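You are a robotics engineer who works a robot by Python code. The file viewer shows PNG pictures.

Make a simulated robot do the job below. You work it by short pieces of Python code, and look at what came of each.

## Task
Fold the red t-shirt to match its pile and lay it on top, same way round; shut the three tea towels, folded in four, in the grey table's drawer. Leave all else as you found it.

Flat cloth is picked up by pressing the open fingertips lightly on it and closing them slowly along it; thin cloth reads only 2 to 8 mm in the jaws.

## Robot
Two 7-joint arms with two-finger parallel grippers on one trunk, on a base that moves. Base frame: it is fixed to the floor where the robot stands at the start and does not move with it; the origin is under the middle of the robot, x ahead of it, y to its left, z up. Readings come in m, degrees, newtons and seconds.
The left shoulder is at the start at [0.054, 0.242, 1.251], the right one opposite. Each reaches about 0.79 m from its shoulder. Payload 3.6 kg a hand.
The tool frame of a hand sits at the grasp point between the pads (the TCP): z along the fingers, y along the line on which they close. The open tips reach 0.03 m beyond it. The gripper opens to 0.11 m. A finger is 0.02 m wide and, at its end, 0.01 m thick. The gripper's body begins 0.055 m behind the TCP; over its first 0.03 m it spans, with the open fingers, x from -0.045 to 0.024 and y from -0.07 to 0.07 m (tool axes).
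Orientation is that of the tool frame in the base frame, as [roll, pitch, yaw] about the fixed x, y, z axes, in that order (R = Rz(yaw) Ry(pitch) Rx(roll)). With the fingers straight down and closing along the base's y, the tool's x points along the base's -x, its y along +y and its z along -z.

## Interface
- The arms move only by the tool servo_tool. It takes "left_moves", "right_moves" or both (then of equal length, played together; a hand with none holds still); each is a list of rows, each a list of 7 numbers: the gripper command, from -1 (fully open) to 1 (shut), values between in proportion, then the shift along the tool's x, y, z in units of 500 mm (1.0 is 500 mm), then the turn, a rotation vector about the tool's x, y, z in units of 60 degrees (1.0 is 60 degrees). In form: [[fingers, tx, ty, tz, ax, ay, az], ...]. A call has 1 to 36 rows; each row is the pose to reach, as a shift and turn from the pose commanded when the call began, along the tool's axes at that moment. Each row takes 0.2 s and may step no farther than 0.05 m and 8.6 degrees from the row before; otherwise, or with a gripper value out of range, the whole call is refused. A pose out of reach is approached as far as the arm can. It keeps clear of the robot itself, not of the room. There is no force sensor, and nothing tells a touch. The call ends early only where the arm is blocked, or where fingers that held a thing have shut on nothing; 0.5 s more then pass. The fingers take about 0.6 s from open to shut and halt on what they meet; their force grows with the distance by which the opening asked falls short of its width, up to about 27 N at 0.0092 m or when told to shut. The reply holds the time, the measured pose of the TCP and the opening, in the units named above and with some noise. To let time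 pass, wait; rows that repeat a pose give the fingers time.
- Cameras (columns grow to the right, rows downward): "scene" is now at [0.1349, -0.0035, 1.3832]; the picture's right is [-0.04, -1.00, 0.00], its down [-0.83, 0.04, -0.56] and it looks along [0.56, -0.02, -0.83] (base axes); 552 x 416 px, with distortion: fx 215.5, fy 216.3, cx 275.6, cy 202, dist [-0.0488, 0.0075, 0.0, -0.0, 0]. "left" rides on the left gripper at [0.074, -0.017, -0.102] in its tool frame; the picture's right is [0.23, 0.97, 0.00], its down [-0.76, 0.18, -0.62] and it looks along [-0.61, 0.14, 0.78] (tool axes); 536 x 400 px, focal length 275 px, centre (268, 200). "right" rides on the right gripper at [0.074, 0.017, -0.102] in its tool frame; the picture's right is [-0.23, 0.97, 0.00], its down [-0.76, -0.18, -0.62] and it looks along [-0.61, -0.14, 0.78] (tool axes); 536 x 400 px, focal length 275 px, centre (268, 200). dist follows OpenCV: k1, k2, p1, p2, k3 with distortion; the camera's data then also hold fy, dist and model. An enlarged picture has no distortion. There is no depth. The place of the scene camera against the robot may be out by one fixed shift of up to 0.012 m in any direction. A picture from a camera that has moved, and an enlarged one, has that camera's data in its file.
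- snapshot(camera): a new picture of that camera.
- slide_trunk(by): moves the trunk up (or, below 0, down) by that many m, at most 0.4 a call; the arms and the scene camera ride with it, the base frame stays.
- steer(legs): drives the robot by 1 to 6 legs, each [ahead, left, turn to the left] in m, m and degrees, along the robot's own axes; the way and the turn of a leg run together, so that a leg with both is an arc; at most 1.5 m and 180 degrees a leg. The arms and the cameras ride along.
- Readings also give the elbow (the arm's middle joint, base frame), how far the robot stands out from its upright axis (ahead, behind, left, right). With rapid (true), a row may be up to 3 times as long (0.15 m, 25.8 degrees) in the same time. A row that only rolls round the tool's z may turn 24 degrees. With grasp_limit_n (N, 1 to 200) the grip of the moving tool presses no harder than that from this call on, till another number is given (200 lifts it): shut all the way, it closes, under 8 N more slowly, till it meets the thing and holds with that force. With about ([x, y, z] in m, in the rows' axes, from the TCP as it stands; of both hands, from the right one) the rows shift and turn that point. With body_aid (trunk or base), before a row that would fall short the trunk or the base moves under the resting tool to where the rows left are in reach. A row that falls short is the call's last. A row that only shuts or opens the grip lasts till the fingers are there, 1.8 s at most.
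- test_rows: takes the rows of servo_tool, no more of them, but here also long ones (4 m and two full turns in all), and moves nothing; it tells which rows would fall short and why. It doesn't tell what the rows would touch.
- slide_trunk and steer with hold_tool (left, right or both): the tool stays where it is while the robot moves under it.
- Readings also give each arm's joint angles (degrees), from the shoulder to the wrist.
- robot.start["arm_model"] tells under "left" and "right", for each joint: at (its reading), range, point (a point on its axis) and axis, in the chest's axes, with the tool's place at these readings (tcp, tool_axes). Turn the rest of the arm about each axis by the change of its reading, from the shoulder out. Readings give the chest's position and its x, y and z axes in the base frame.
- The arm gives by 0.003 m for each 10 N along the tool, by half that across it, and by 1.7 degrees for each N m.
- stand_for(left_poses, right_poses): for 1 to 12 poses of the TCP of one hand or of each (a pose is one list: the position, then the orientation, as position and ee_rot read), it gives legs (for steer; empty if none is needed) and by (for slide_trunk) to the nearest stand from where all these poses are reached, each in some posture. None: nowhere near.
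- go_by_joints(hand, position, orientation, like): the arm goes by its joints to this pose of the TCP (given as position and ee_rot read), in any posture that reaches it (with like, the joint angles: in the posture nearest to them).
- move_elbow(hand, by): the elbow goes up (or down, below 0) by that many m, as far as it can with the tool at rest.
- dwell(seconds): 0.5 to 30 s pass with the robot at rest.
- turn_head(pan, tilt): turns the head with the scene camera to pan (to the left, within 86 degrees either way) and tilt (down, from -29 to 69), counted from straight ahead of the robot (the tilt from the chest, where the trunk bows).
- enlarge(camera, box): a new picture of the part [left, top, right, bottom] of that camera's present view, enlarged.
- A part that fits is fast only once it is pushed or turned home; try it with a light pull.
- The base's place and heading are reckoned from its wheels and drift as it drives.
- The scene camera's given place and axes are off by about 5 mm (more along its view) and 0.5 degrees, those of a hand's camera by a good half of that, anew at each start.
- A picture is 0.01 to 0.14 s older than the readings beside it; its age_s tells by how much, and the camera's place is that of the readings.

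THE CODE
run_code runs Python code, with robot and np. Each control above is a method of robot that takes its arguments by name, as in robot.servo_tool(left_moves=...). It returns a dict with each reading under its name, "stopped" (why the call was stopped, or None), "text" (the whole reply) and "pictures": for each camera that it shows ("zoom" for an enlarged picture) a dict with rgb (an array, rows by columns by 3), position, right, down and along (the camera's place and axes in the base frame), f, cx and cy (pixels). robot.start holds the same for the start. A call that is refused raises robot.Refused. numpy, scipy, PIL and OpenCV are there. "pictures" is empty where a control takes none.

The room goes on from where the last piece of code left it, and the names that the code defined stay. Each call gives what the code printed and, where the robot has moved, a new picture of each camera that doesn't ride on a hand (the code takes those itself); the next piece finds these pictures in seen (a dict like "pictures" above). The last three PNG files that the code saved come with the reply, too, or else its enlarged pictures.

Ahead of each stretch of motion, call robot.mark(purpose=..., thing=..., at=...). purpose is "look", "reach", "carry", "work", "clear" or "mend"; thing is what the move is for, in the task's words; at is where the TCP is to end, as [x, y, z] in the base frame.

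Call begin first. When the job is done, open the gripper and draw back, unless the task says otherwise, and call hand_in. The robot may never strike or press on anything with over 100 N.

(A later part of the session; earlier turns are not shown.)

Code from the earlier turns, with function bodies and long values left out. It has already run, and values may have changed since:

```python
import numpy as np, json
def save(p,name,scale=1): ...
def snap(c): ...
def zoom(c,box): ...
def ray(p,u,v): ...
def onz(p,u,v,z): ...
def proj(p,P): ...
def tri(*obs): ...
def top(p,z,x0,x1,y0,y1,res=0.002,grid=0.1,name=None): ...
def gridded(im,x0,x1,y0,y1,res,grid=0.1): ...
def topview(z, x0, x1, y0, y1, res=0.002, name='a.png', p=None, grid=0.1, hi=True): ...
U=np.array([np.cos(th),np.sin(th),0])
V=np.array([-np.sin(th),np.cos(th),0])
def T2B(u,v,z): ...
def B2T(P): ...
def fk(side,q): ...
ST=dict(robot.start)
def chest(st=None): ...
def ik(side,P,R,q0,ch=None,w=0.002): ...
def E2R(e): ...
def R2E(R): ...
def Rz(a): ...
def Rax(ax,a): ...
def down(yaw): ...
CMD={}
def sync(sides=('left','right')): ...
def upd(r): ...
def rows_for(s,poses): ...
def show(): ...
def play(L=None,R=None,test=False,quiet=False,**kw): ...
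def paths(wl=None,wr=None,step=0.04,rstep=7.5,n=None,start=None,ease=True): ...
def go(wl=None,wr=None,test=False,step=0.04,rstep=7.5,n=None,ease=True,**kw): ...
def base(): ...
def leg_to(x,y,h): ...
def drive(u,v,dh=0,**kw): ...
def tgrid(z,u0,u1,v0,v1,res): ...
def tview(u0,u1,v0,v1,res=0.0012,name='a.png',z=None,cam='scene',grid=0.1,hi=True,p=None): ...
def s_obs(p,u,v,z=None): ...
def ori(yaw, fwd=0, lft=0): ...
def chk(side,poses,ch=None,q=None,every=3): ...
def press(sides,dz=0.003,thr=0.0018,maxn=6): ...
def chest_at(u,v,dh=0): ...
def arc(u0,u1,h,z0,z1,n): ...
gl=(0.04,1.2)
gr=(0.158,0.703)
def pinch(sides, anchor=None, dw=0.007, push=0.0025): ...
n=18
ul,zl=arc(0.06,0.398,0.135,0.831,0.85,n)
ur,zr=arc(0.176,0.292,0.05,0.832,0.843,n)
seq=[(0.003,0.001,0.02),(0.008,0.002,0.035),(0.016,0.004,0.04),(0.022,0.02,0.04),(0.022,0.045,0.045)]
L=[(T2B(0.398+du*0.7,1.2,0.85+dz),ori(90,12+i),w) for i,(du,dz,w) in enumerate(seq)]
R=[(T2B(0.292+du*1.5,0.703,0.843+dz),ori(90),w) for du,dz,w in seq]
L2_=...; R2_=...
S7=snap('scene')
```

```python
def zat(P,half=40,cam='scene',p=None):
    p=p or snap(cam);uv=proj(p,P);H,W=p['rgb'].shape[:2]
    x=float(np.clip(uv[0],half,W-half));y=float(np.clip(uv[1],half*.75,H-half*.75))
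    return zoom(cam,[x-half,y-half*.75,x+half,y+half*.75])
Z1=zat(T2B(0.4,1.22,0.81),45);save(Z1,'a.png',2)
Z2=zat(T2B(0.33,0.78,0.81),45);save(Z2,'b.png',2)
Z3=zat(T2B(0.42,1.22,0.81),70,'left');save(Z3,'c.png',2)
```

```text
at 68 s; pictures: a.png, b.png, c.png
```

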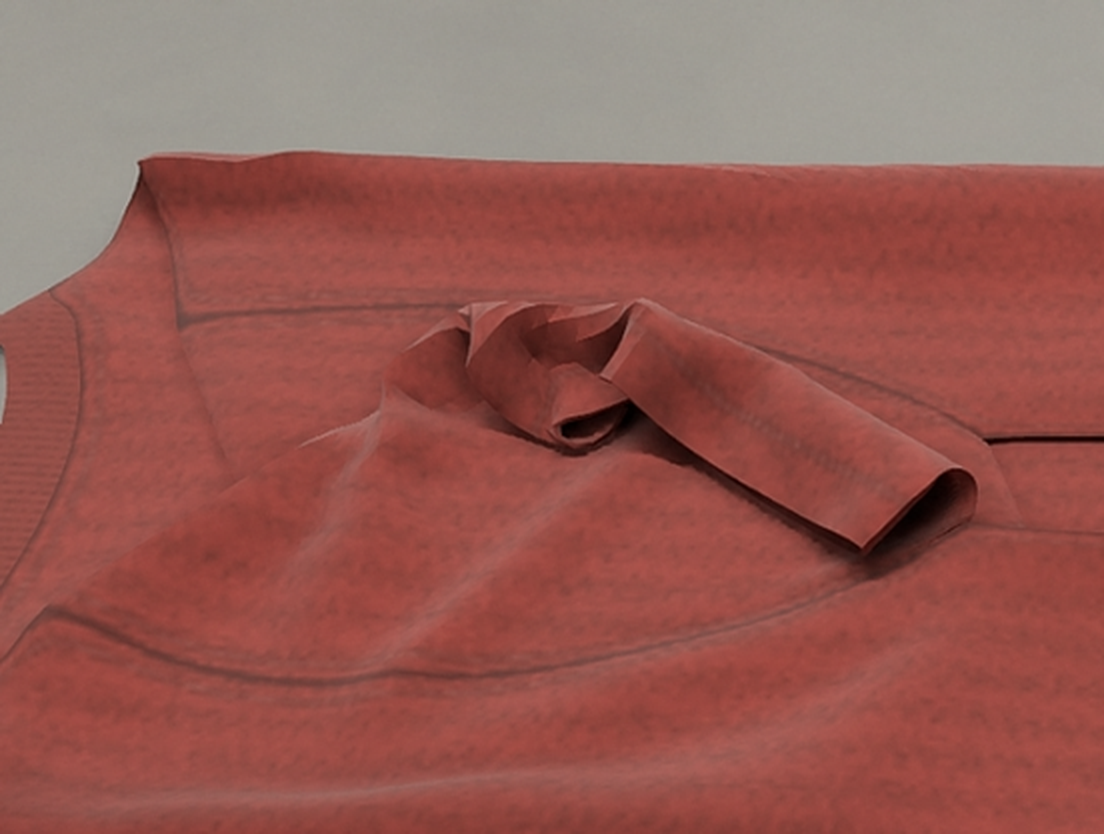

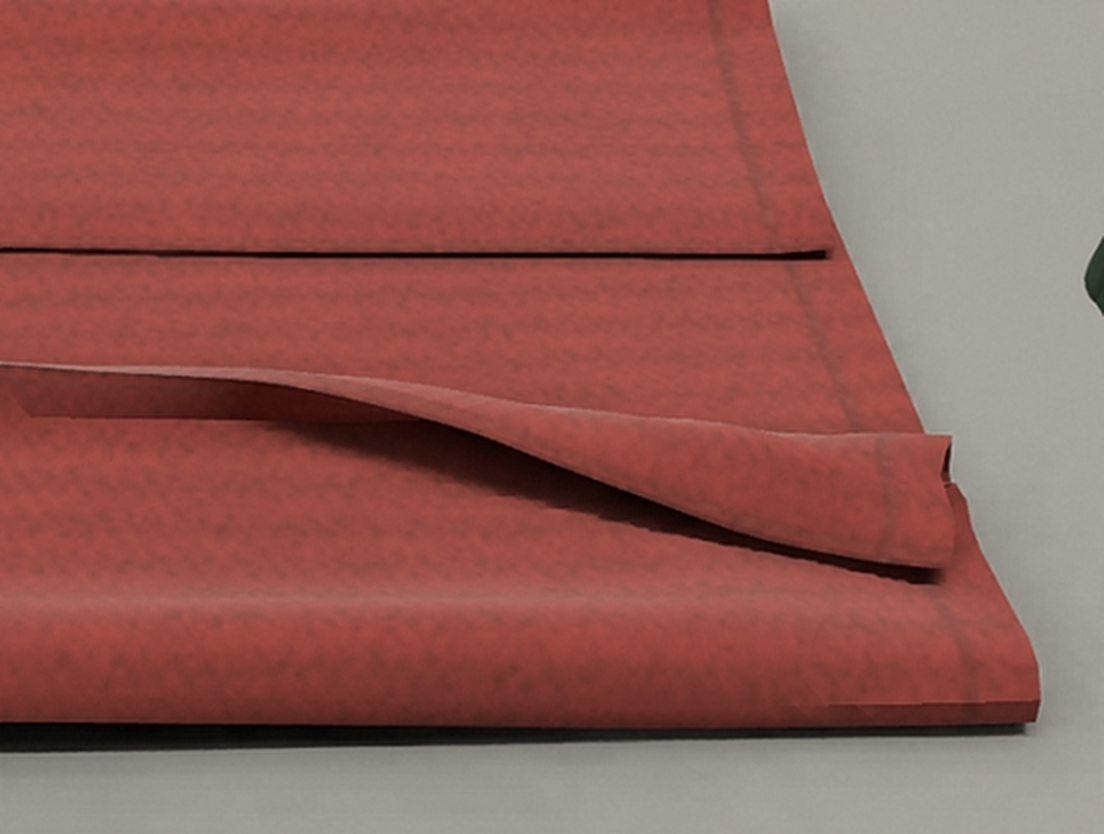

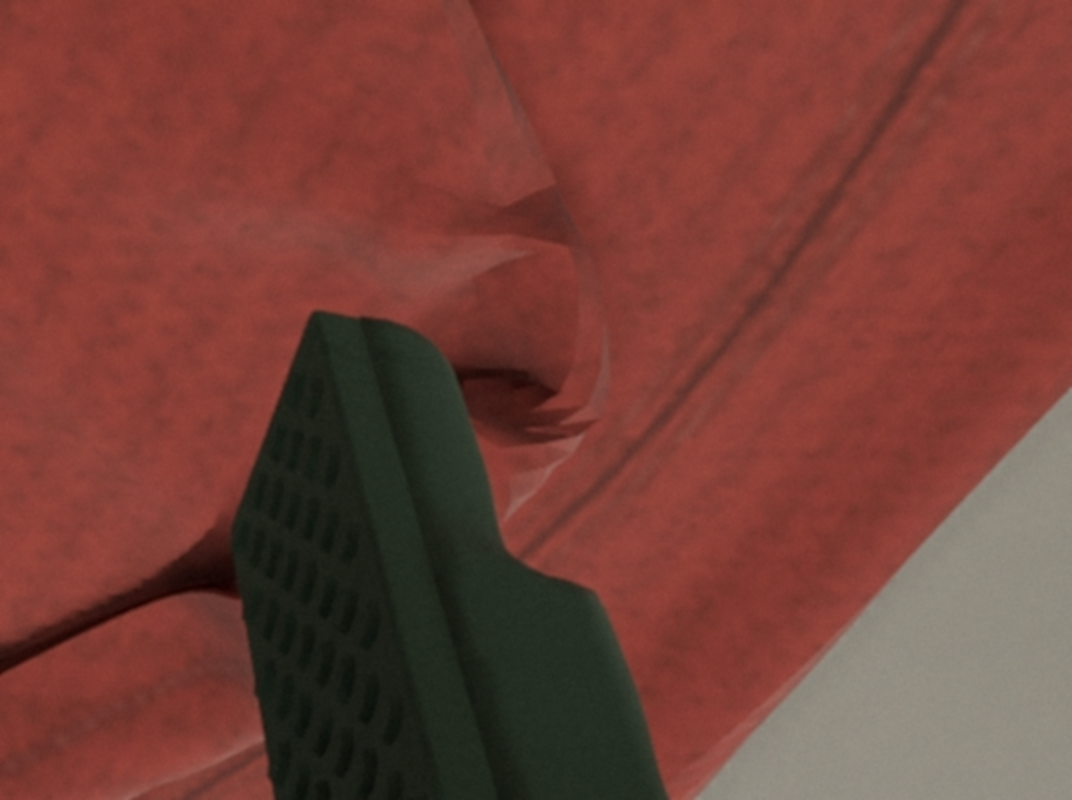

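```python
robot.mark(purpose='work',thing='red t-shirt',at=list(T2B(0.385,0.71,0.845)))
wr=[(T2B(0.255,0.71,0.88),ori(90,10),0.0),(T2B(0.277,0.71,0.843),ori(90,12)),(T2B(0.33,0.71,0.841),ori(90,12)),(T2B(0.385,0.71,0.843),ori(90,14)),(T2B(0.39,0.715,0.88),ori(90,16)),(T2B(0.27,0.80,0.96),ori(90,5),0.045)]
_,R=paths(None,wr,step=0.022)
r=play(None,R,test=True)
if 'every row' in r['text']: play(None,R)
S7=snap('scene');im=tview(0.0,0.65,0.55,1.55,0.001,p=S7)
```

```text
every row is in reach
left B [1.0478 0.7821 0.9908] T [0.2801 1.2794 0.9908] rot [175.2, 0.9, 89.2] w 0.045 err [ 0.  -0.7  0.8] q [93.9, 44.0, -67.8, 81.0, 123.9, -126.9, -1.1]
right B [0.9482 0.3127 0.9595] T [0.2694 0.7996 0.9595] rot [175.1, 0.1, 79.1] w 0.046 err [-0.6 -0.3 -0.5] q [95.6, 32.1, -77.0, 85.6, -140.1, 118.8, -78.0]
at 74 s; pictures: scene, a.png
```

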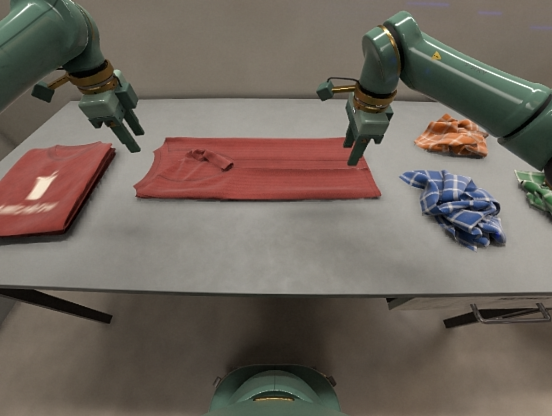

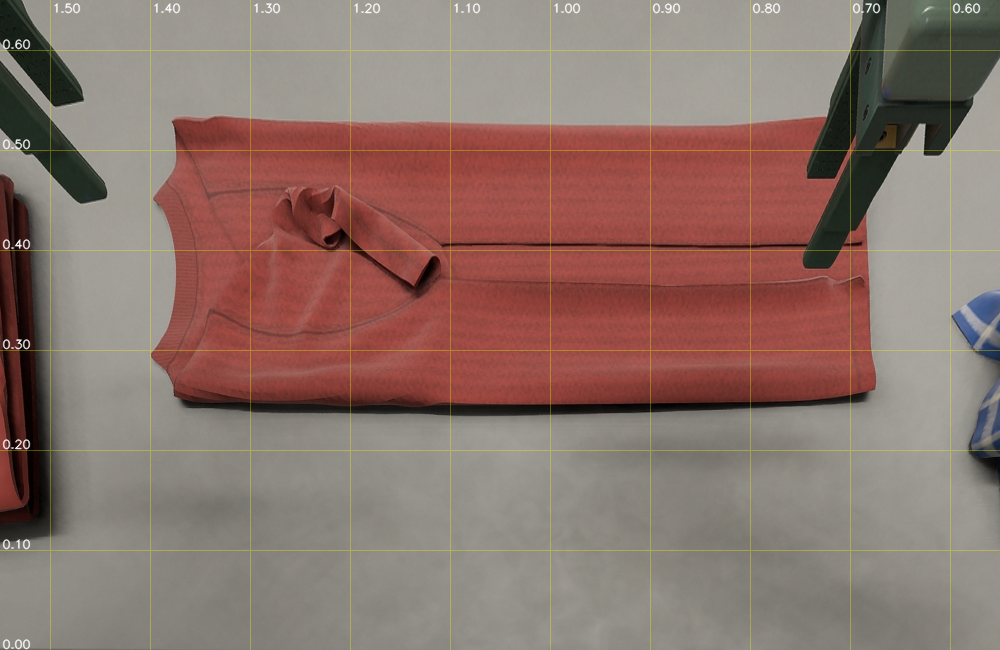

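```python
def track(side,poses,ch,q=None,label=''):
    q=np.array(ST[side+'_joint angles']) if q is None else np.array(q,float)
    for p,R in poses:
        q,e,er=ik(side,p,R,q,ch);print(label,side,B2T(p).round(3),q.round(0),round(e,4),round(er,1))
    return q
chA=chest_at(-0.22,0.76,-28)
q=track('left',[(T2B(0.35,1.0,0.95),ori(80)),(T2B(0.365,1.21,0.843),ori(90,10)),(T2B(0.495,1.205,0.843),ori(90,18)),(T2B(0.48,1.0,0.95),ori(45)),(T2B(0.49,0.70,0.83),ori(0)),(T2B(0.49,0.78,0.93),ori(0)),(T2B(0.49,0.87,1.0),ori(0,0,10))],chA)
qr=track('right',[(T2B(0.2,0.5,0.95),ori(45)),(T2B(0.28,0.70,0.83),ori(0)),(T2B(0.28,0.78,0.93),ori(0)),(T2B(0.28,0.87,1.0),ori(0,0,10))],chA)
chB=chest_at(-0.22,1.2,-28)
track('left',[(T2B(0.49,1.31,1.0),ori(0,0,10)),(T2B(0.49,1.345,0.845),ori(0,0,10)),(T2B(0.49,1.04,0.83),ori(0,0,0))],chB,q,'B')
track('right',[(T2B(0.28,1.31,1.0),ori(0,0,10)),(T2B(0.28,1.345,0.845),ori(0,0,10)),(T2B(0.28,1.04,0.83),ori(0,0,0))],chB,qr,'B');
```

```text
left [0.35 1.   0.95] [  88.   92.  -75.  113.  128. -112.  -14.] 0.0 0.0
 left [0.365 1.21  0.843] [  91.  107. -101.   91.  110.  -69.  -59.] 0.0 0.0
 left [0.495 1.205 0.843] [  90.   86. -100.   61.  116.  -62.  -72.] 0.0 0.0
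 left [0.48 1.   0.95] [ 110.   72. -100.   76.  128. -108.  -68.] 0.0 0.0
 left [0.49 0.7  0.83] [  93.   26.  -96.   46.  119.  -93. -103.] 0.0 0.0
 left [0.49 0.78 0.93] [ 104.   43.  -97.   65.  127. -104.  -97.] 0.0 0.0
 left [0.49 0.87 1.  ] [ 115.   50. -102.   69.  134. -122.  -92.] 0.0 0.0
 right [0.2  0.5  0.95] [  91.   16.  -74.   94. -146.  130.  -44.] 0.0 0.0
 right [0.28 0.7  0.83] [  85.  -22.  -90.   51. -137.  101.   15.] 0.0059 1.6
 right [0.28 0.78 0.93] [ 100.  -22.  -90.   64. -122.   97.   28.] 0.0342 9.2
 right [0.28 0.87 1.  ] [ 110.  -22.  -90.   68. -101.   78.   41.] 0.062 15.5
B left [0.49 1.31 1.  ] [ 115.   50. -102.   69.  134. -122.  -92.] 0.0 0.0
B left [0.49  1.345 0.845] [  98.   54. -103.   69.  116.  -97. -105.] 0.0 0.0
B left [0.49 1.04 0.83] [  92.    1.  -94.   11.  119.  -92. -114.] 0.0101 2.7
B right [0.28 1.31 1.  ] [ 110.  -22.  -90.   68. -101.   78.   41.] 0.062 15.5
B right [0.28  1.345 0.845] [  80.  -22.  -90.   69. -130.   73.   43.] 0.0816 19.3
B right [0.28 1.04 0.83] [  93.   -9. -100.   59. -121.   94.   13.] 0.0 0.0
at 74 s; pictures: none, as the robot has not moved
```

```python
qL=np.array([93,26,-96,46,119,-93,-103.]);qR=np.array([85,0,-90,51,-137,101,15.])
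for dh in(-10,-15,-20,-25):
    ch=chest_at(-0.21,1.0,dh);row=[]
    for dv in(-0.3,-0.25,-0.2,-0.15,-0.1,-0.05,0,0.05,0.1):
        e=[]
        for z in(0.83,0.98):
            e.append(ik('left',T2B(0.49,1+dv,z),ori(0),qL,ch)[1]);e.append(ik('right',T2B(0.28,1+dv,z),ori(0),qR,ch)[1])
        row.append('%.2f:'%dv+''.join('.' if x<0.001 else 'X' for x in e))
    print(dh,' '.join(row))
```

```text
-10 -0.30:X.X. -0.25:X.X. -0.20:X.X. -0.15:X.X. -0.10:X.X. -0.05:X.X. 0.00:X.X. 0.05:.... 0.10:.X.X
-15 -0.30:X.X. -0.25:X.X. -0.20:X.X. -0.15:X.X. -0.10:X.X. -0.05:X.X. 0.00:.... 0.05:.... 0.10:.X.X
-20 -0.30:X.X. -0.25:X.X. -0.20:X.X. -0.15:X.X. -0.10:X.X. -0.05:.... 0.00:.... 0.05:.X.X 0.10:.X.X
-25 -0.30:X.X. -0.25:X.X. -0.20:X.X. -0.15:X.X. -0.10:.... -0.05:.... 0.00:.X.X 0.05:.X.X 0.10:.X.X
at 74 s; pictures: none, as the robot has not moved
```

```python
for dh in(-15,-20):
    ch=chest_at(-0.21,1.0,dh);print(dh)
    track('left',[(T2B(0.49,1-0.12,0.83),ori(0,15)),(T2B(0.49,1-0.15,0.83),ori(0,20)),(T2B(0.49,1.0,1.03),ori(0,15,5)),(T2B(0.49,1.1,0.85),ori(0,10,20))],ch,qL)
    track('right',[(T2B(0.28,1-0.12,0.83),ori(0,0)),(T2B(0.28,1.0,1.03),ori(0,0,5)),(T2B(0.28,1.1,0.85),ori(0,0,20))],ch,qR)
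```

```text
-15
 left [0.49 0.88 0.83] [  91.  -13. -101.   11.  108.  -78. -115.] 0.004 1.0
 left [0.49 0.85 0.83] [  91.  -16. -104.   11.  103.  -73. -112.] 0.0072 1.7
 left [0.49 1.   1.03] [ 110.   -8.  -91.    3.  120. -115. -116.] 0.0243 6.6
 left [0.49 1.1  0.85] [  92.   -3. -103.    3.  111. -102. -121.] 0.0241 6.5
 right [0.28 0.88 0.83] [  86.    8.  -89.   81. -138.  105.   25.] 0.0 0.0
 right [0.28 1.   1.03] [ 106.  -10.  -78.   68. -128.  120.   23.] 0.0 0.0
 right [0.28 1.1  0.85] [  79.  -20.  -78.   57. -135.   91.   30.] 0.0 0.0
-20
 left [0.49 0.88 0.83] [  93.    4. -101.   37.  104.  -80. -100.] 0.0 0.0
 left [0.49 0.85 0.83] [  93.   -1. -103.   32.  100.  -76.  -99.] 0.0 0.0
 left [0.49 1.   1.03] [ 119.   27. -106.   67.  124. -103.  -89.] 0.0 0.0
 left [0.49 1.1  0.85] [ 103.   31. -115.   66.  110.  -96.  -91.] 0.0 0.0
 right [0.28 0.88 0.83] [  86.    0.  -89.   73. -138.  104.   21.] 0.0 0.0
 right [0.28 1.   1.03] [ 107.  -18.  -79.   60. -128.  120.   18.] 0.0 0.0
 right [0.28 1.1  0.85] [  85.  -22.  -90.   57. -118.   79.   34.] 0.0119 3.0
at 74 s; pictures: none, as the robot has not moved
```

```python
robot.mark(purpose='reach',thing='red t-shirt',at=list(T2B(0.49,0.70,0.832)))
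drive(-0.21,0.84,-19);show()
S8=snap('scene');im=tview(-0.15,0.65,0.45,1.55,0.001,p=S8)
```

```text
leg [  0.126  -0.113 -19.2  ] stopped None base T [-0.208  0.84   0.   ] dh -19.2
left B [1.1556 0.4061 0.9907] T [0.4559 0.9299 0.9907] rot [175.2, 0.9, 69.8] w 0.045 err [0. 0. 0.] q [93.9, 44.0, -67.8, 81.0, 123.9, -126.9, -1.1]
right B [ 0.906  -0.0037  0.9599] T [0.2867 0.4809 0.9599] rot [175.1, 0.1, 59.7] w 0.046 err [0. 0. 0.] q [95.6, 32.2, -77.0, 85.7, -140.1, 118.8, -77.9]
at 77 s; pictures: scene, a.png
```

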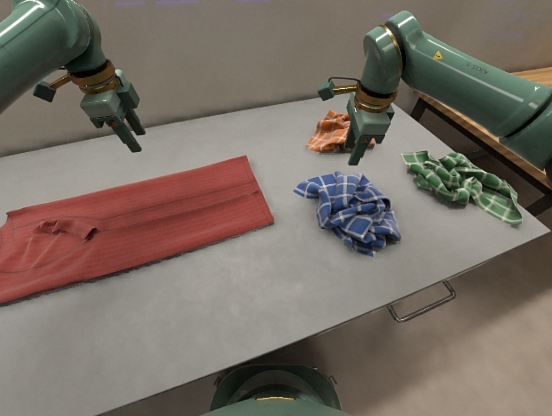

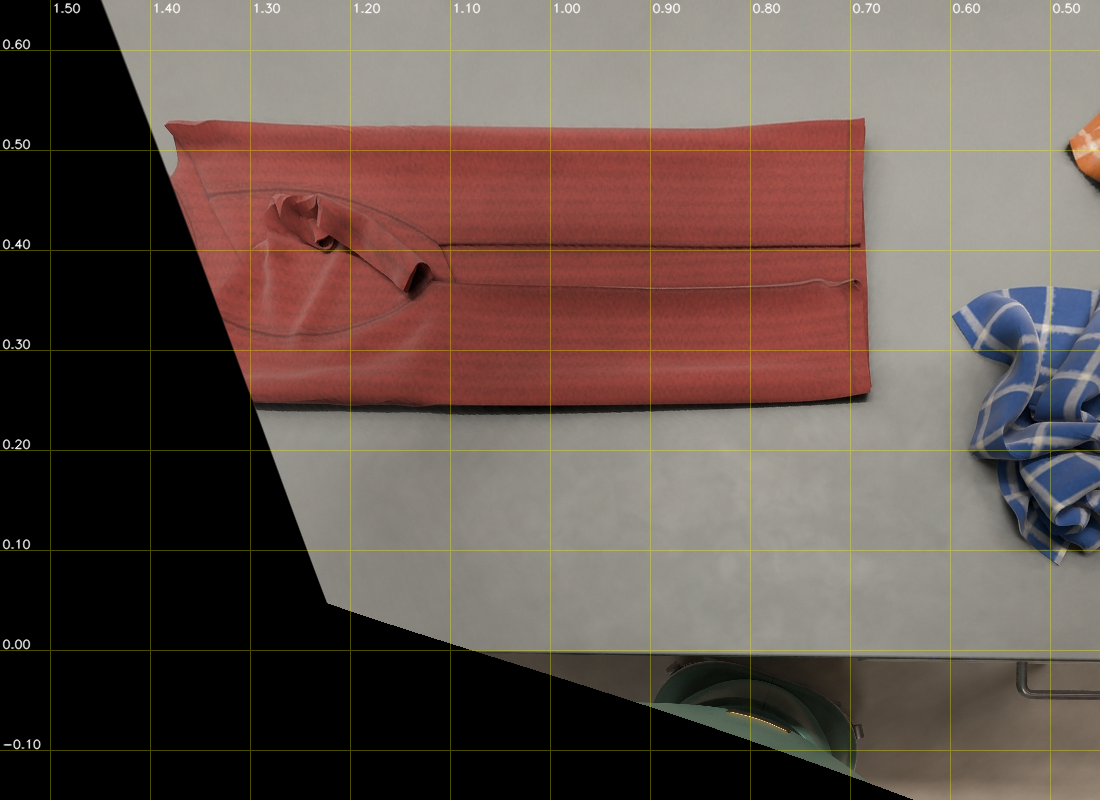

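```python
robot.mark(purpose='work',thing='red t-shirt',at=list(T2B(0.49,1.205,0.845)))
wl=[(T2B(0.35,1.18,0.90),ori(85,10),0.0),(T2B(0.365,1.207,0.846),ori(85,10)),(T2B(0.42,1.207,0.843),ori(85,12)),(T2B(0.487,1.207,0.845),ori(85,14)),(T2B(0.49,1.2,0.89),ori(80,14))]
L,_=paths(wl,None,step=0.024)
L2_,R2_=paths([(T2B(0.485,0.95,0.94),ori(35,12),0.02),(T2B(0.485,0.70,0.885),ori(0,15),0.036)],[(T2B(0.28,0.6,0.95),ori(35,8),0.04),(T2B(0.29,0.70,0.885),ori(0,10),0.036)],start={'left':L[-1],'right':CMD['right']})
r=play(L+L2_,[tuple(CMD['right'])]*len(L)+R2_,test=True)
if 'every row' in r['text']:
    play(L,None,quiet=True)
    robot.mark(purpose='reach',thing='red t-shirt',at=list(T2B(0.485,0.70,0.832)))
    play(L2_,R2_)
S8=snap('scene');im=tview(0,0.65,0.45,1.55,0.001,p=S8);L8=snap('left');R8=snap('right');save(L8,'b.png',2);save(R8,'c.png',2)
```

```text
every row is in reach
left B [1.1414 0.1738 0.8851] T [0.4851 0.699  0.8851] rot [179.9, -14.9, -10.7] w 0.035 err [-0.1 -1.   0.1] q [90.6, 1.0, -74.4, 37.1, 88.9, -97.8, -95.6]
right B [0.949  0.2117 0.8849] T [0.289  0.7005 0.8849] rot [-180.0, -10.2, -10.4] w 0.037 err [-0.9  0.7 -0.1] q [89.7, 8.0, -85.5, 87.7, -144.0, 105.5, 26.3]
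at 86 s; pictures: scene, a.png, b.png, c.png
```

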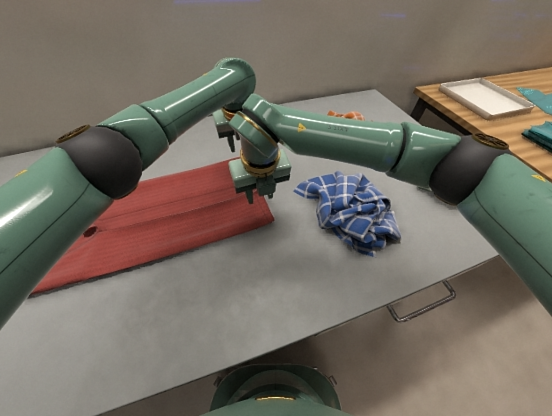

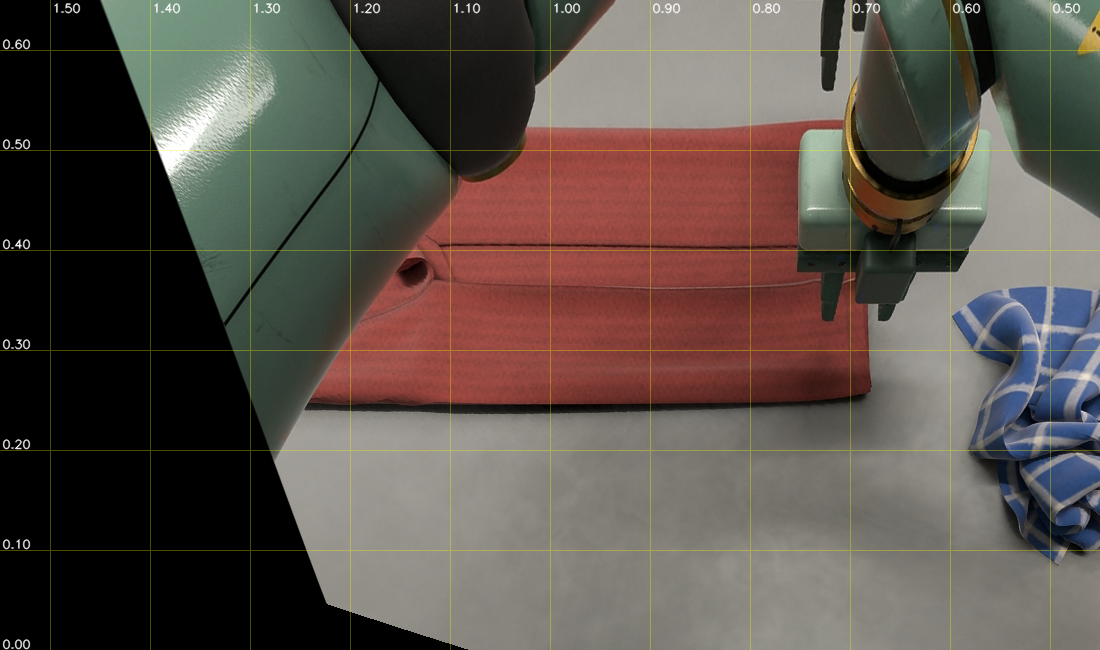

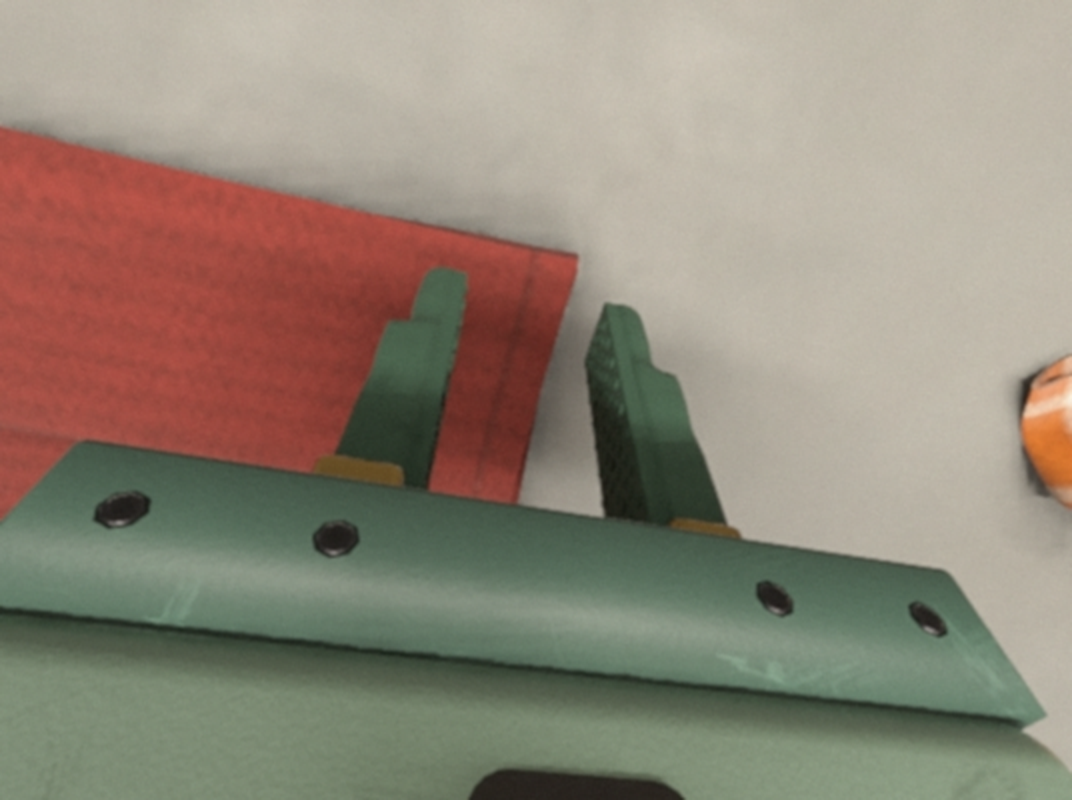

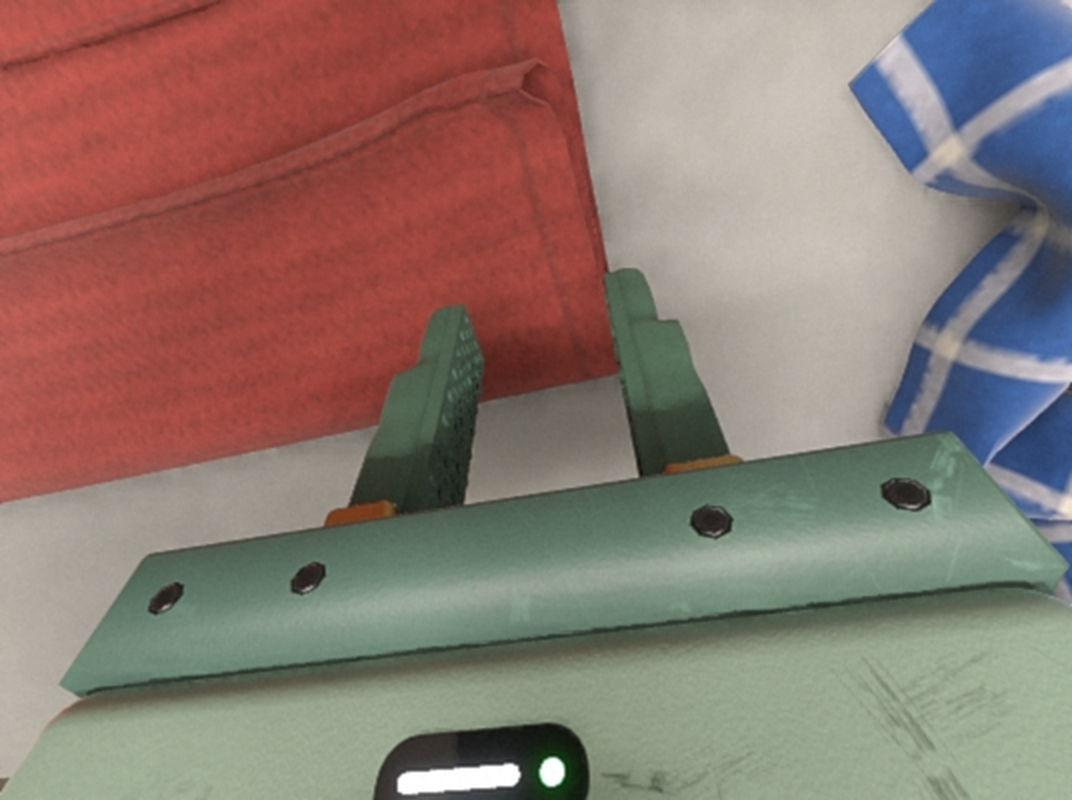

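```python
def armpts(side,q,ch=None):
    c,C=ch or chest();p,R,pts=fk(side,q)
    ch_=[pts[1],pts[3],pts[5],pts[6],p-0.06*R[:,2]]
    out=[]
    for a,b in zip(ch_[:-1],ch_[1:]): out+= [a+(b-a)*t for t in np.linspace(0,1,12)]
    return np.array([C@x+c for x in out])
def gap(ql,qr):
    A=armpts('left',ql);B=armpts('right',qr);D=np.linalg.norm(A[:,None]-B[None],axis=-1);i,j=np.unravel_index(D.argmin(),D.shape);return round(D.min(),3),i,j
print(gap(ST['left_joint angles'],ST['right_joint angles']))
for n,p,uv in(('L corner',L8,(578,254)),('L edge',L8,(548,380)),('R corner',R8,(617,373)),('R edge',R8,(598,230))): print(n,B2T(onz(p,uv[0]/2,uv[1]/2,0.805)).round(3))
ql=np.array(ST['left_joint angles']);qr=np.array(ST['right_joint angles'])
for v,z,fl,fr,l in((0.7,0.833,15,8,0),(0.78,0.95,15,5,0),(0.89,1.05,12,3,10),(0.7,1.05,15,5,0),(0.8,0.95,12,3,10),(0.88,0.85,10,0,10)):
    ql,e1,_=ik('left',T2B(0.485,v,z),ori(0,fl,l),ql);qr,e2,_=ik('right',T2B(0.29,v,z),ori(0,fr,l),qr);print(v,z,ql.round(0),qr.round(0),round(e1,3),round(e2,3),gap(ql,qr))
```

```text
(np.float64(0.133), np.int64(18), np.int64(27))
L corner [0.504 0.684 0.805]
L edge [0.455 0.683 0.805]
R corner [0.246 0.68  0.805]
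R edge [0.301 0.678 0.805]
0.7 0.833 [  87.   -2.  -76.   30.   85.  -89. -101.] [  84.    7.  -87.   82. -145.  101.   26.] 0.0 0.0 (np.float64(0.122), np.int64(18), np.int64(23))
0.78 0.95 [  96.   20.  -77.   63.  102. -109.  -85.] [  98.   -7.  -83.   74. -138.  114.   23.] 0.0 0.0 (np.float64(0.132), np.int64(19), np.int64(29))
0.89 1.05 [ 110.   31.  -84.   68.  124. -130.  -79.] [ 118.  -22.  -89.   54. -103.  101.   26.] 0.0 0.001 (np.float64(0.125), np.int64(19), np.int64(33))
0.7 1.05 [ 110.   -1.  -84.   32.  114. -111.  -93.] [ 122.    5.  -97.   79. -106.  104.   21.] 0.0 0.0 (np.float64(0.115), np.int64(19), np.int64(31))
0.8 0.95 [ 102.   17.  -91.   56.  113. -113.  -84.] [ 106.   -5.  -95.   74. -109.   91.   32.] 0.0 0.0 (np.float64(0.129), np.int64(19), np.int64(29))
0.88 0.85 [  93.   29.  -92.   65.  103. -101.  -91.] [  91.  -22.  -95.   52. -117.   89.   29.] 0.0 0.0 (np.float64(0.125), np.int64(19), np.int64(23))
at 86 s; pictures: none, as the robot has not moved
```

```python
go([(T2B(0.474,0.695,0.85),ori(0,14,4),0.036),(T2B(0.474,0.695,0.830),)],[(T2B(0.284,0.691,0.85),ori(0,5,4),0.036),(T2B(0.284,0.691,0.831),)],step=0.015)
if min(ST[s+'_position'][2]-CMD[s][0][2] for s in('left','right'))>0.0012:
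    pinch(['left','right'],{'left':V,'right':V},dw=0.006,push=0.003)
save(snap('left'),'a.png',2);save(snap('right'),'b.png',2)
```

```text
left B [1.1296 0.1711 0.8331] T [0.474  0.6942 0.8331] rot [-175.8, -14.3, -10.8] w 0.0352 err [-0.2 -0.8  3.1] q [87.5, -7.1, -76.4, 23.0, 84.1, -92.1, -101.0]
right B [0.9419 0.2042 0.8322] T [0.2834 0.6918 0.8322] rot [-176.1, -5.1, -10.5] w 0.037 err [-0.5  0.9  1.2] q [83.2, 9.3, -85.2, 82.9, -140.9, 100.2, 22.7]
left B [1.1316 0.1854 0.834 ] T [0.4733 0.7086 0.834 ] rot [-176.0, -14.3, -10.7] w 0.0036 err [-1.2 -2.2  3.9] q [86.1, -0.6, -76.1, 34.6, 84.7, -95.8, -95.4]
right B [0.945  0.2189 0.8333] T [0.2837 0.7069 0.8333] rot [-176.0, -5.2, -10.5] w 0.0076 err [-0.3 -0.1  2.3] q [83.3, 7.1, -85.4, 81.9, -141.2, 100.3, 23.8]
at 90 s; pictures: scene, a.png, b.png
```

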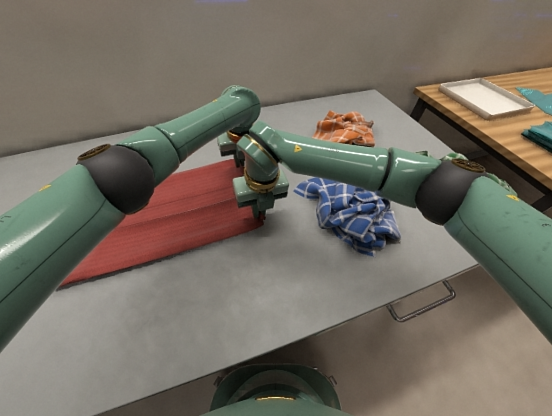

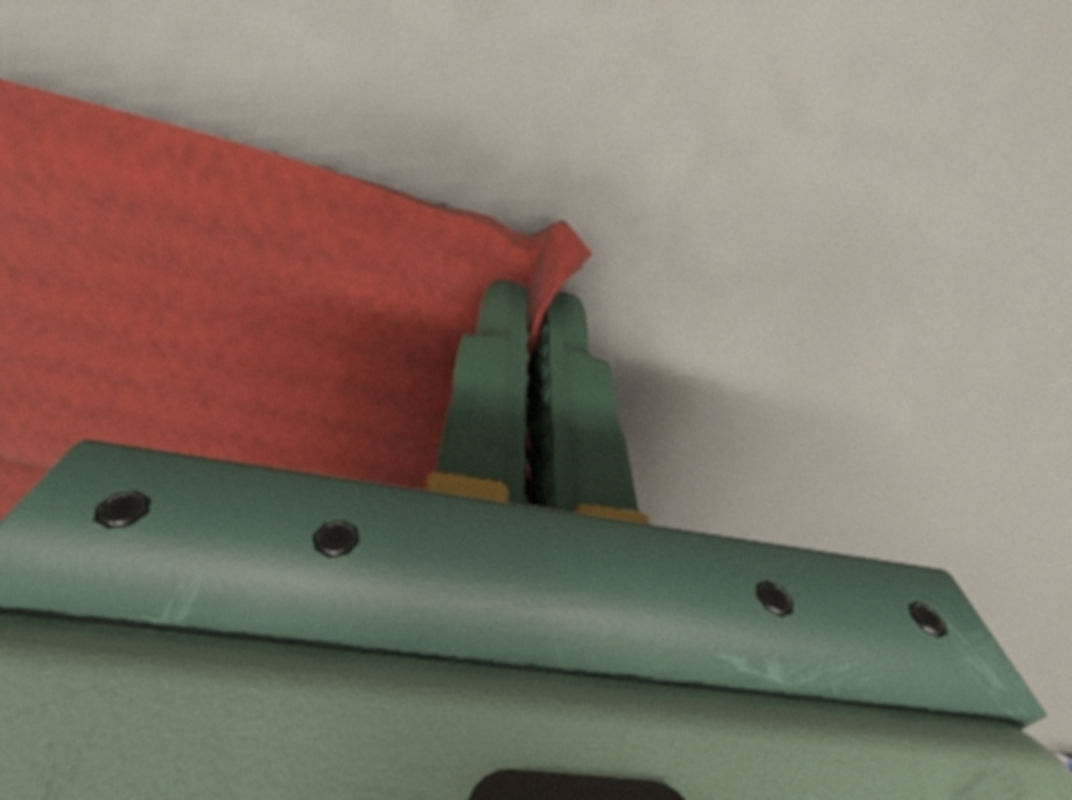

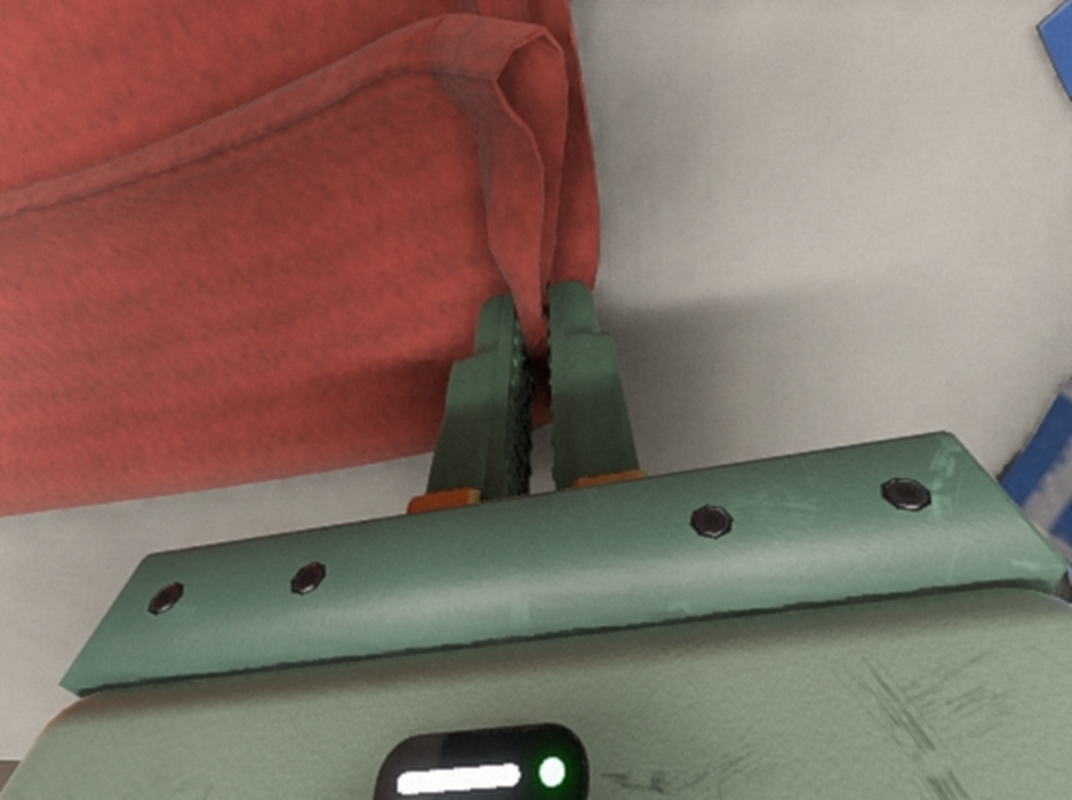

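```python
robot.mark(purpose='work',thing='red t-shirt',at=list(T2B(0.474,1.34,0.85)))
wl=[(T2B(0.474,0.735,0.89),ori(0,14,2)),(T2B(0.474,0.80,0.98),ori(0,13,2)),(T2B(0.474,0.88,1.05),ori(0,12,8))]
wr=[(T2B(0.284,0.731,0.89),ori(0,5,2)),(T2B(0.284,0.796,0.98),ori(0,4,2)),(T2B(0.284,0.876,1.05),ori(0,3,8))]
L,R=paths(wl,wr,step=0.025);r=play(L,R,test=True)
if 'every row' in r['text']: play(L,R)
save(snap('scene'),'a.png',2);save(snap('left'),'b.png',1);save(snap('right'),'c.png',1)
```

```text
every row is in reach
left B [1.1643 0.3534 1.0502] T [0.4742 0.8797 1.0502] rot [-172.4, -11.9, -10.8] w 0.0036 err [ 0.2 -0.3  0.2] q [105.4, 31.7, -75.6, 71.8, 124.0, -135.7, -73.3]
right B [0.976  0.3854 1.0503] T [0.2832 0.8762 1.0503] rot [-171.8, -3.2, -10.8] w 0.0072 err [-0.7  0.4  0.3] q [108.6, -21.2, -75.0, 57.7, -129.3, 117.2, 21.2]
at 94 s; pictures: scene, a.png, b.png, c.png
```

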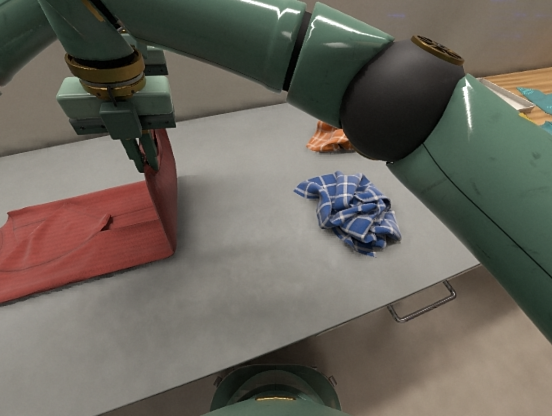

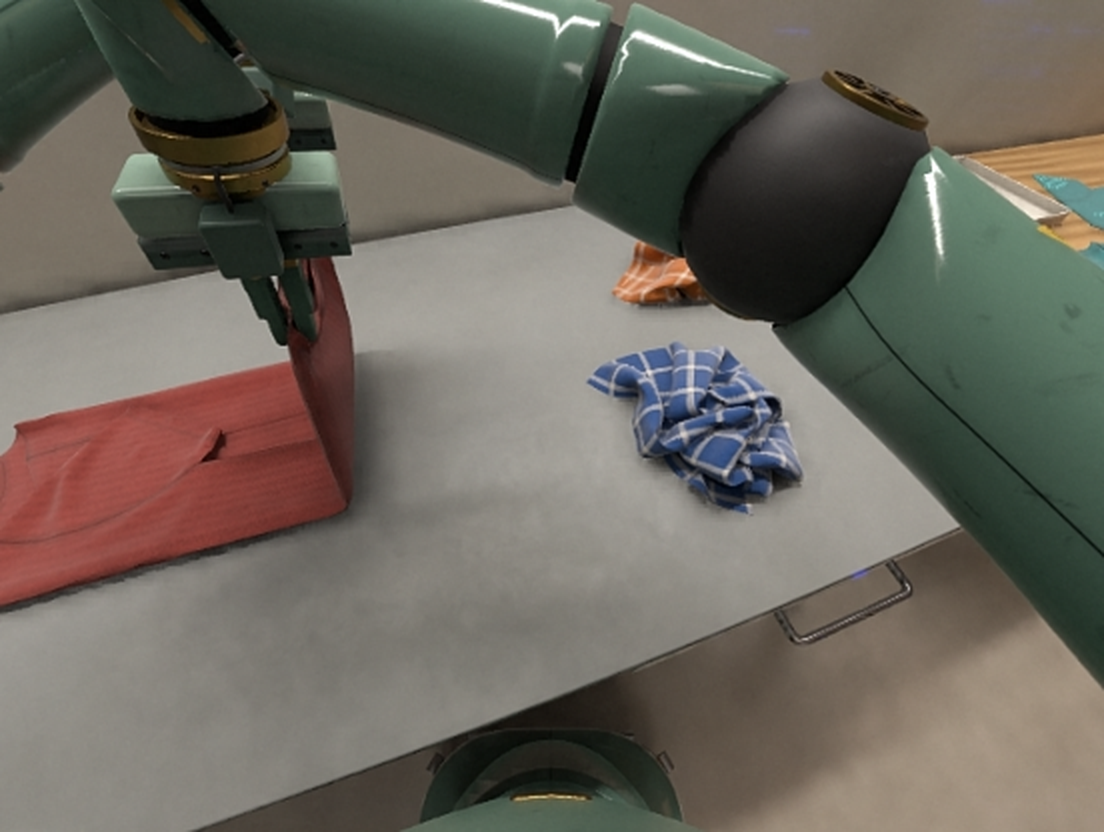

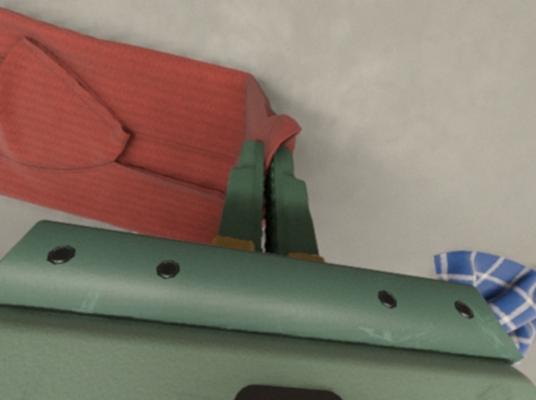

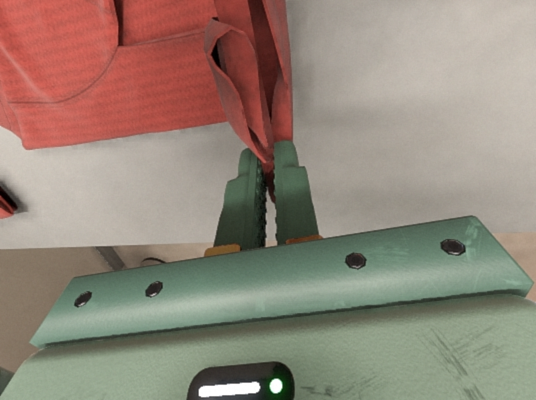

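```python
b=base();bt=B2T([b[0],b[1],0])
drive(-0.208,bt[1]+0.25,-19.2);show()
old={s:list(CMD[s]) for s in CMD}
b=base();bt=B2T([b[0],b[1],0])
drive(-0.208,bt[1]+0.17,-19.2,hold_tool='both');show()
S9=snap('scene');im=tview(-0.1,0.65,0.8,1.9,0.001,p=S9);save(snap('left'),'b.png',1);save(snap('right'),'c.png',1)
```

```text
leg [-0.082  0.236  0.   ] stopped None base T [-0.205  1.096  0.   ] dh -18.9
left B [1.2128 0.6044 1.0497] T [0.4753 1.1354 1.0497] rot [-172.0, -12.0, -10.8] w 0.0036 err [0. 0. 0.] q [105.5, 31.5, -75.8, 71.8, 123.9, -135.8, -73.2]
right B [1.0248 0.6361 1.0499] T [0.2846 1.1316 1.0499] rot [-171.8, -3.2, -10.7] w 0.0072 err [0. 0. 0.] q [108.5, -21.1, -75.0, 57.8, -129.3, 117.1, 21.2]
leg [-0.058  0.16  -0.3  ] stopped None base T [-0.21   1.271  0.   ] dh -18.9
left B [1.2142 0.6127 1.0499] T [0.4751 1.1438 1.0499] rot [-172.0, -12.1, -10.3] w 0.0036 err [0. 0. 0.] q [110.0, -9.3, -74.4, 16.2, 106.5, -122.4, -94.5]
right B [1.0256 0.6435 1.0491] T [0.2841 1.139  1.0491] rot [-171.8, -3.0, -10.7] w 0.0072 err [0. 0. 0.] q [106.1, 6.4, -75.6, 79.6, -126.7, 119.8, 14.4]
at 101 s; pictures: scene, a.png, b.png, c.png
```

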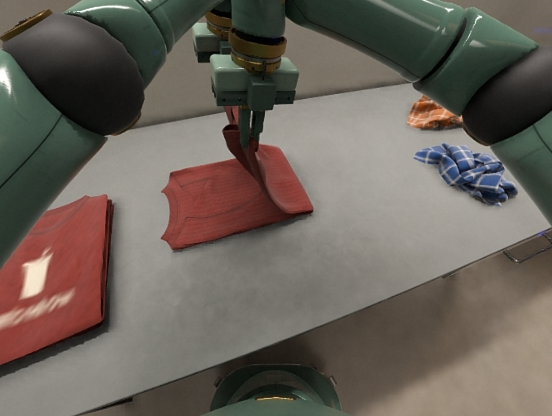

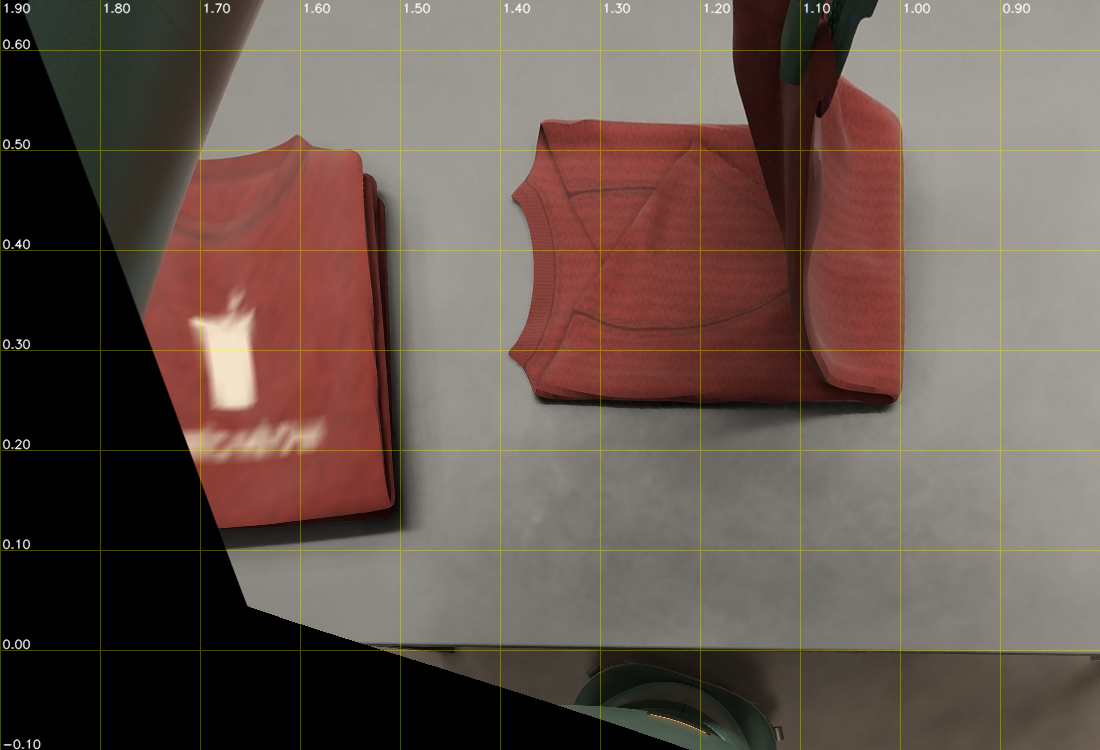

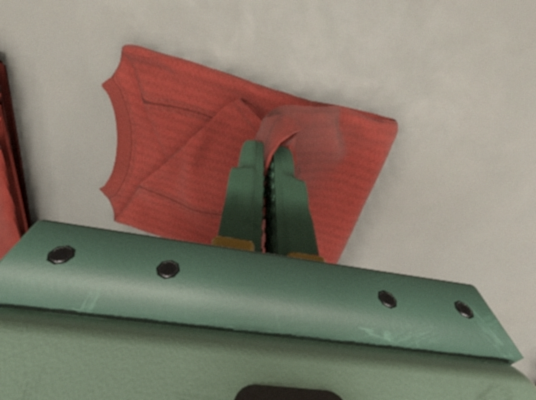

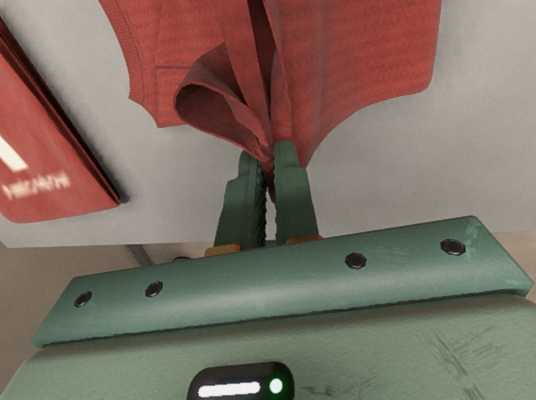

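```python
L9=snap('left');print(B2T(onz(L9,124,45,0.81)).round(3),B2T(onz(L9,114,218,0.81)).round(3),B2T(onz(L9,398,122,0.81)).round(3))
wl=[(T2B(0.476,1.25,0.955),ori(0,12,10)),(T2B(0.478,1.322,0.856),ori(0,12,8))]
wr=[(T2B(0.285,1.247,0.955),ori(0,3,10)),(T2B(0.286,1.32,0.856),ori(0,3,8))]
L,R=paths(wl,wr,step=0.022);r=play(L,R,test=True)
if 'every row' in r['text']: play(L,R)
S9=snap('scene');im=tview(0.1,0.65,0.9,1.6,0.0007,p=S9);save(snap('left'),'b.png',2);save(snap('right'),'c.png',2)
```

```text
[0.502 1.35  0.81 ] [0.256 1.357 0.81 ] [0.506 1.009 0.81 ]
every row is in reach
left B [1.2503 0.7871 0.8555] T [0.4782 1.3219 0.8555] rot [-172.1, -12.2, -10.6] w 0.0036 err [ 0.2 -0.2 -0.5] q [82.1, 32.9, -72.6, 72.5, 93.9, -110.7, -87.5]
right B [1.0612 0.8213 0.856 ] T [0.286  1.3204 0.856 ] rot [-172.0, -2.9, -10.5] w 0.0072 err [0.1 0.4 0. ] q [84.7, -23.5, -84.4, 53.7, -138.2, 98.9, 26.4]
at 105 s; pictures: scene, a.png, b.png, c.png
```

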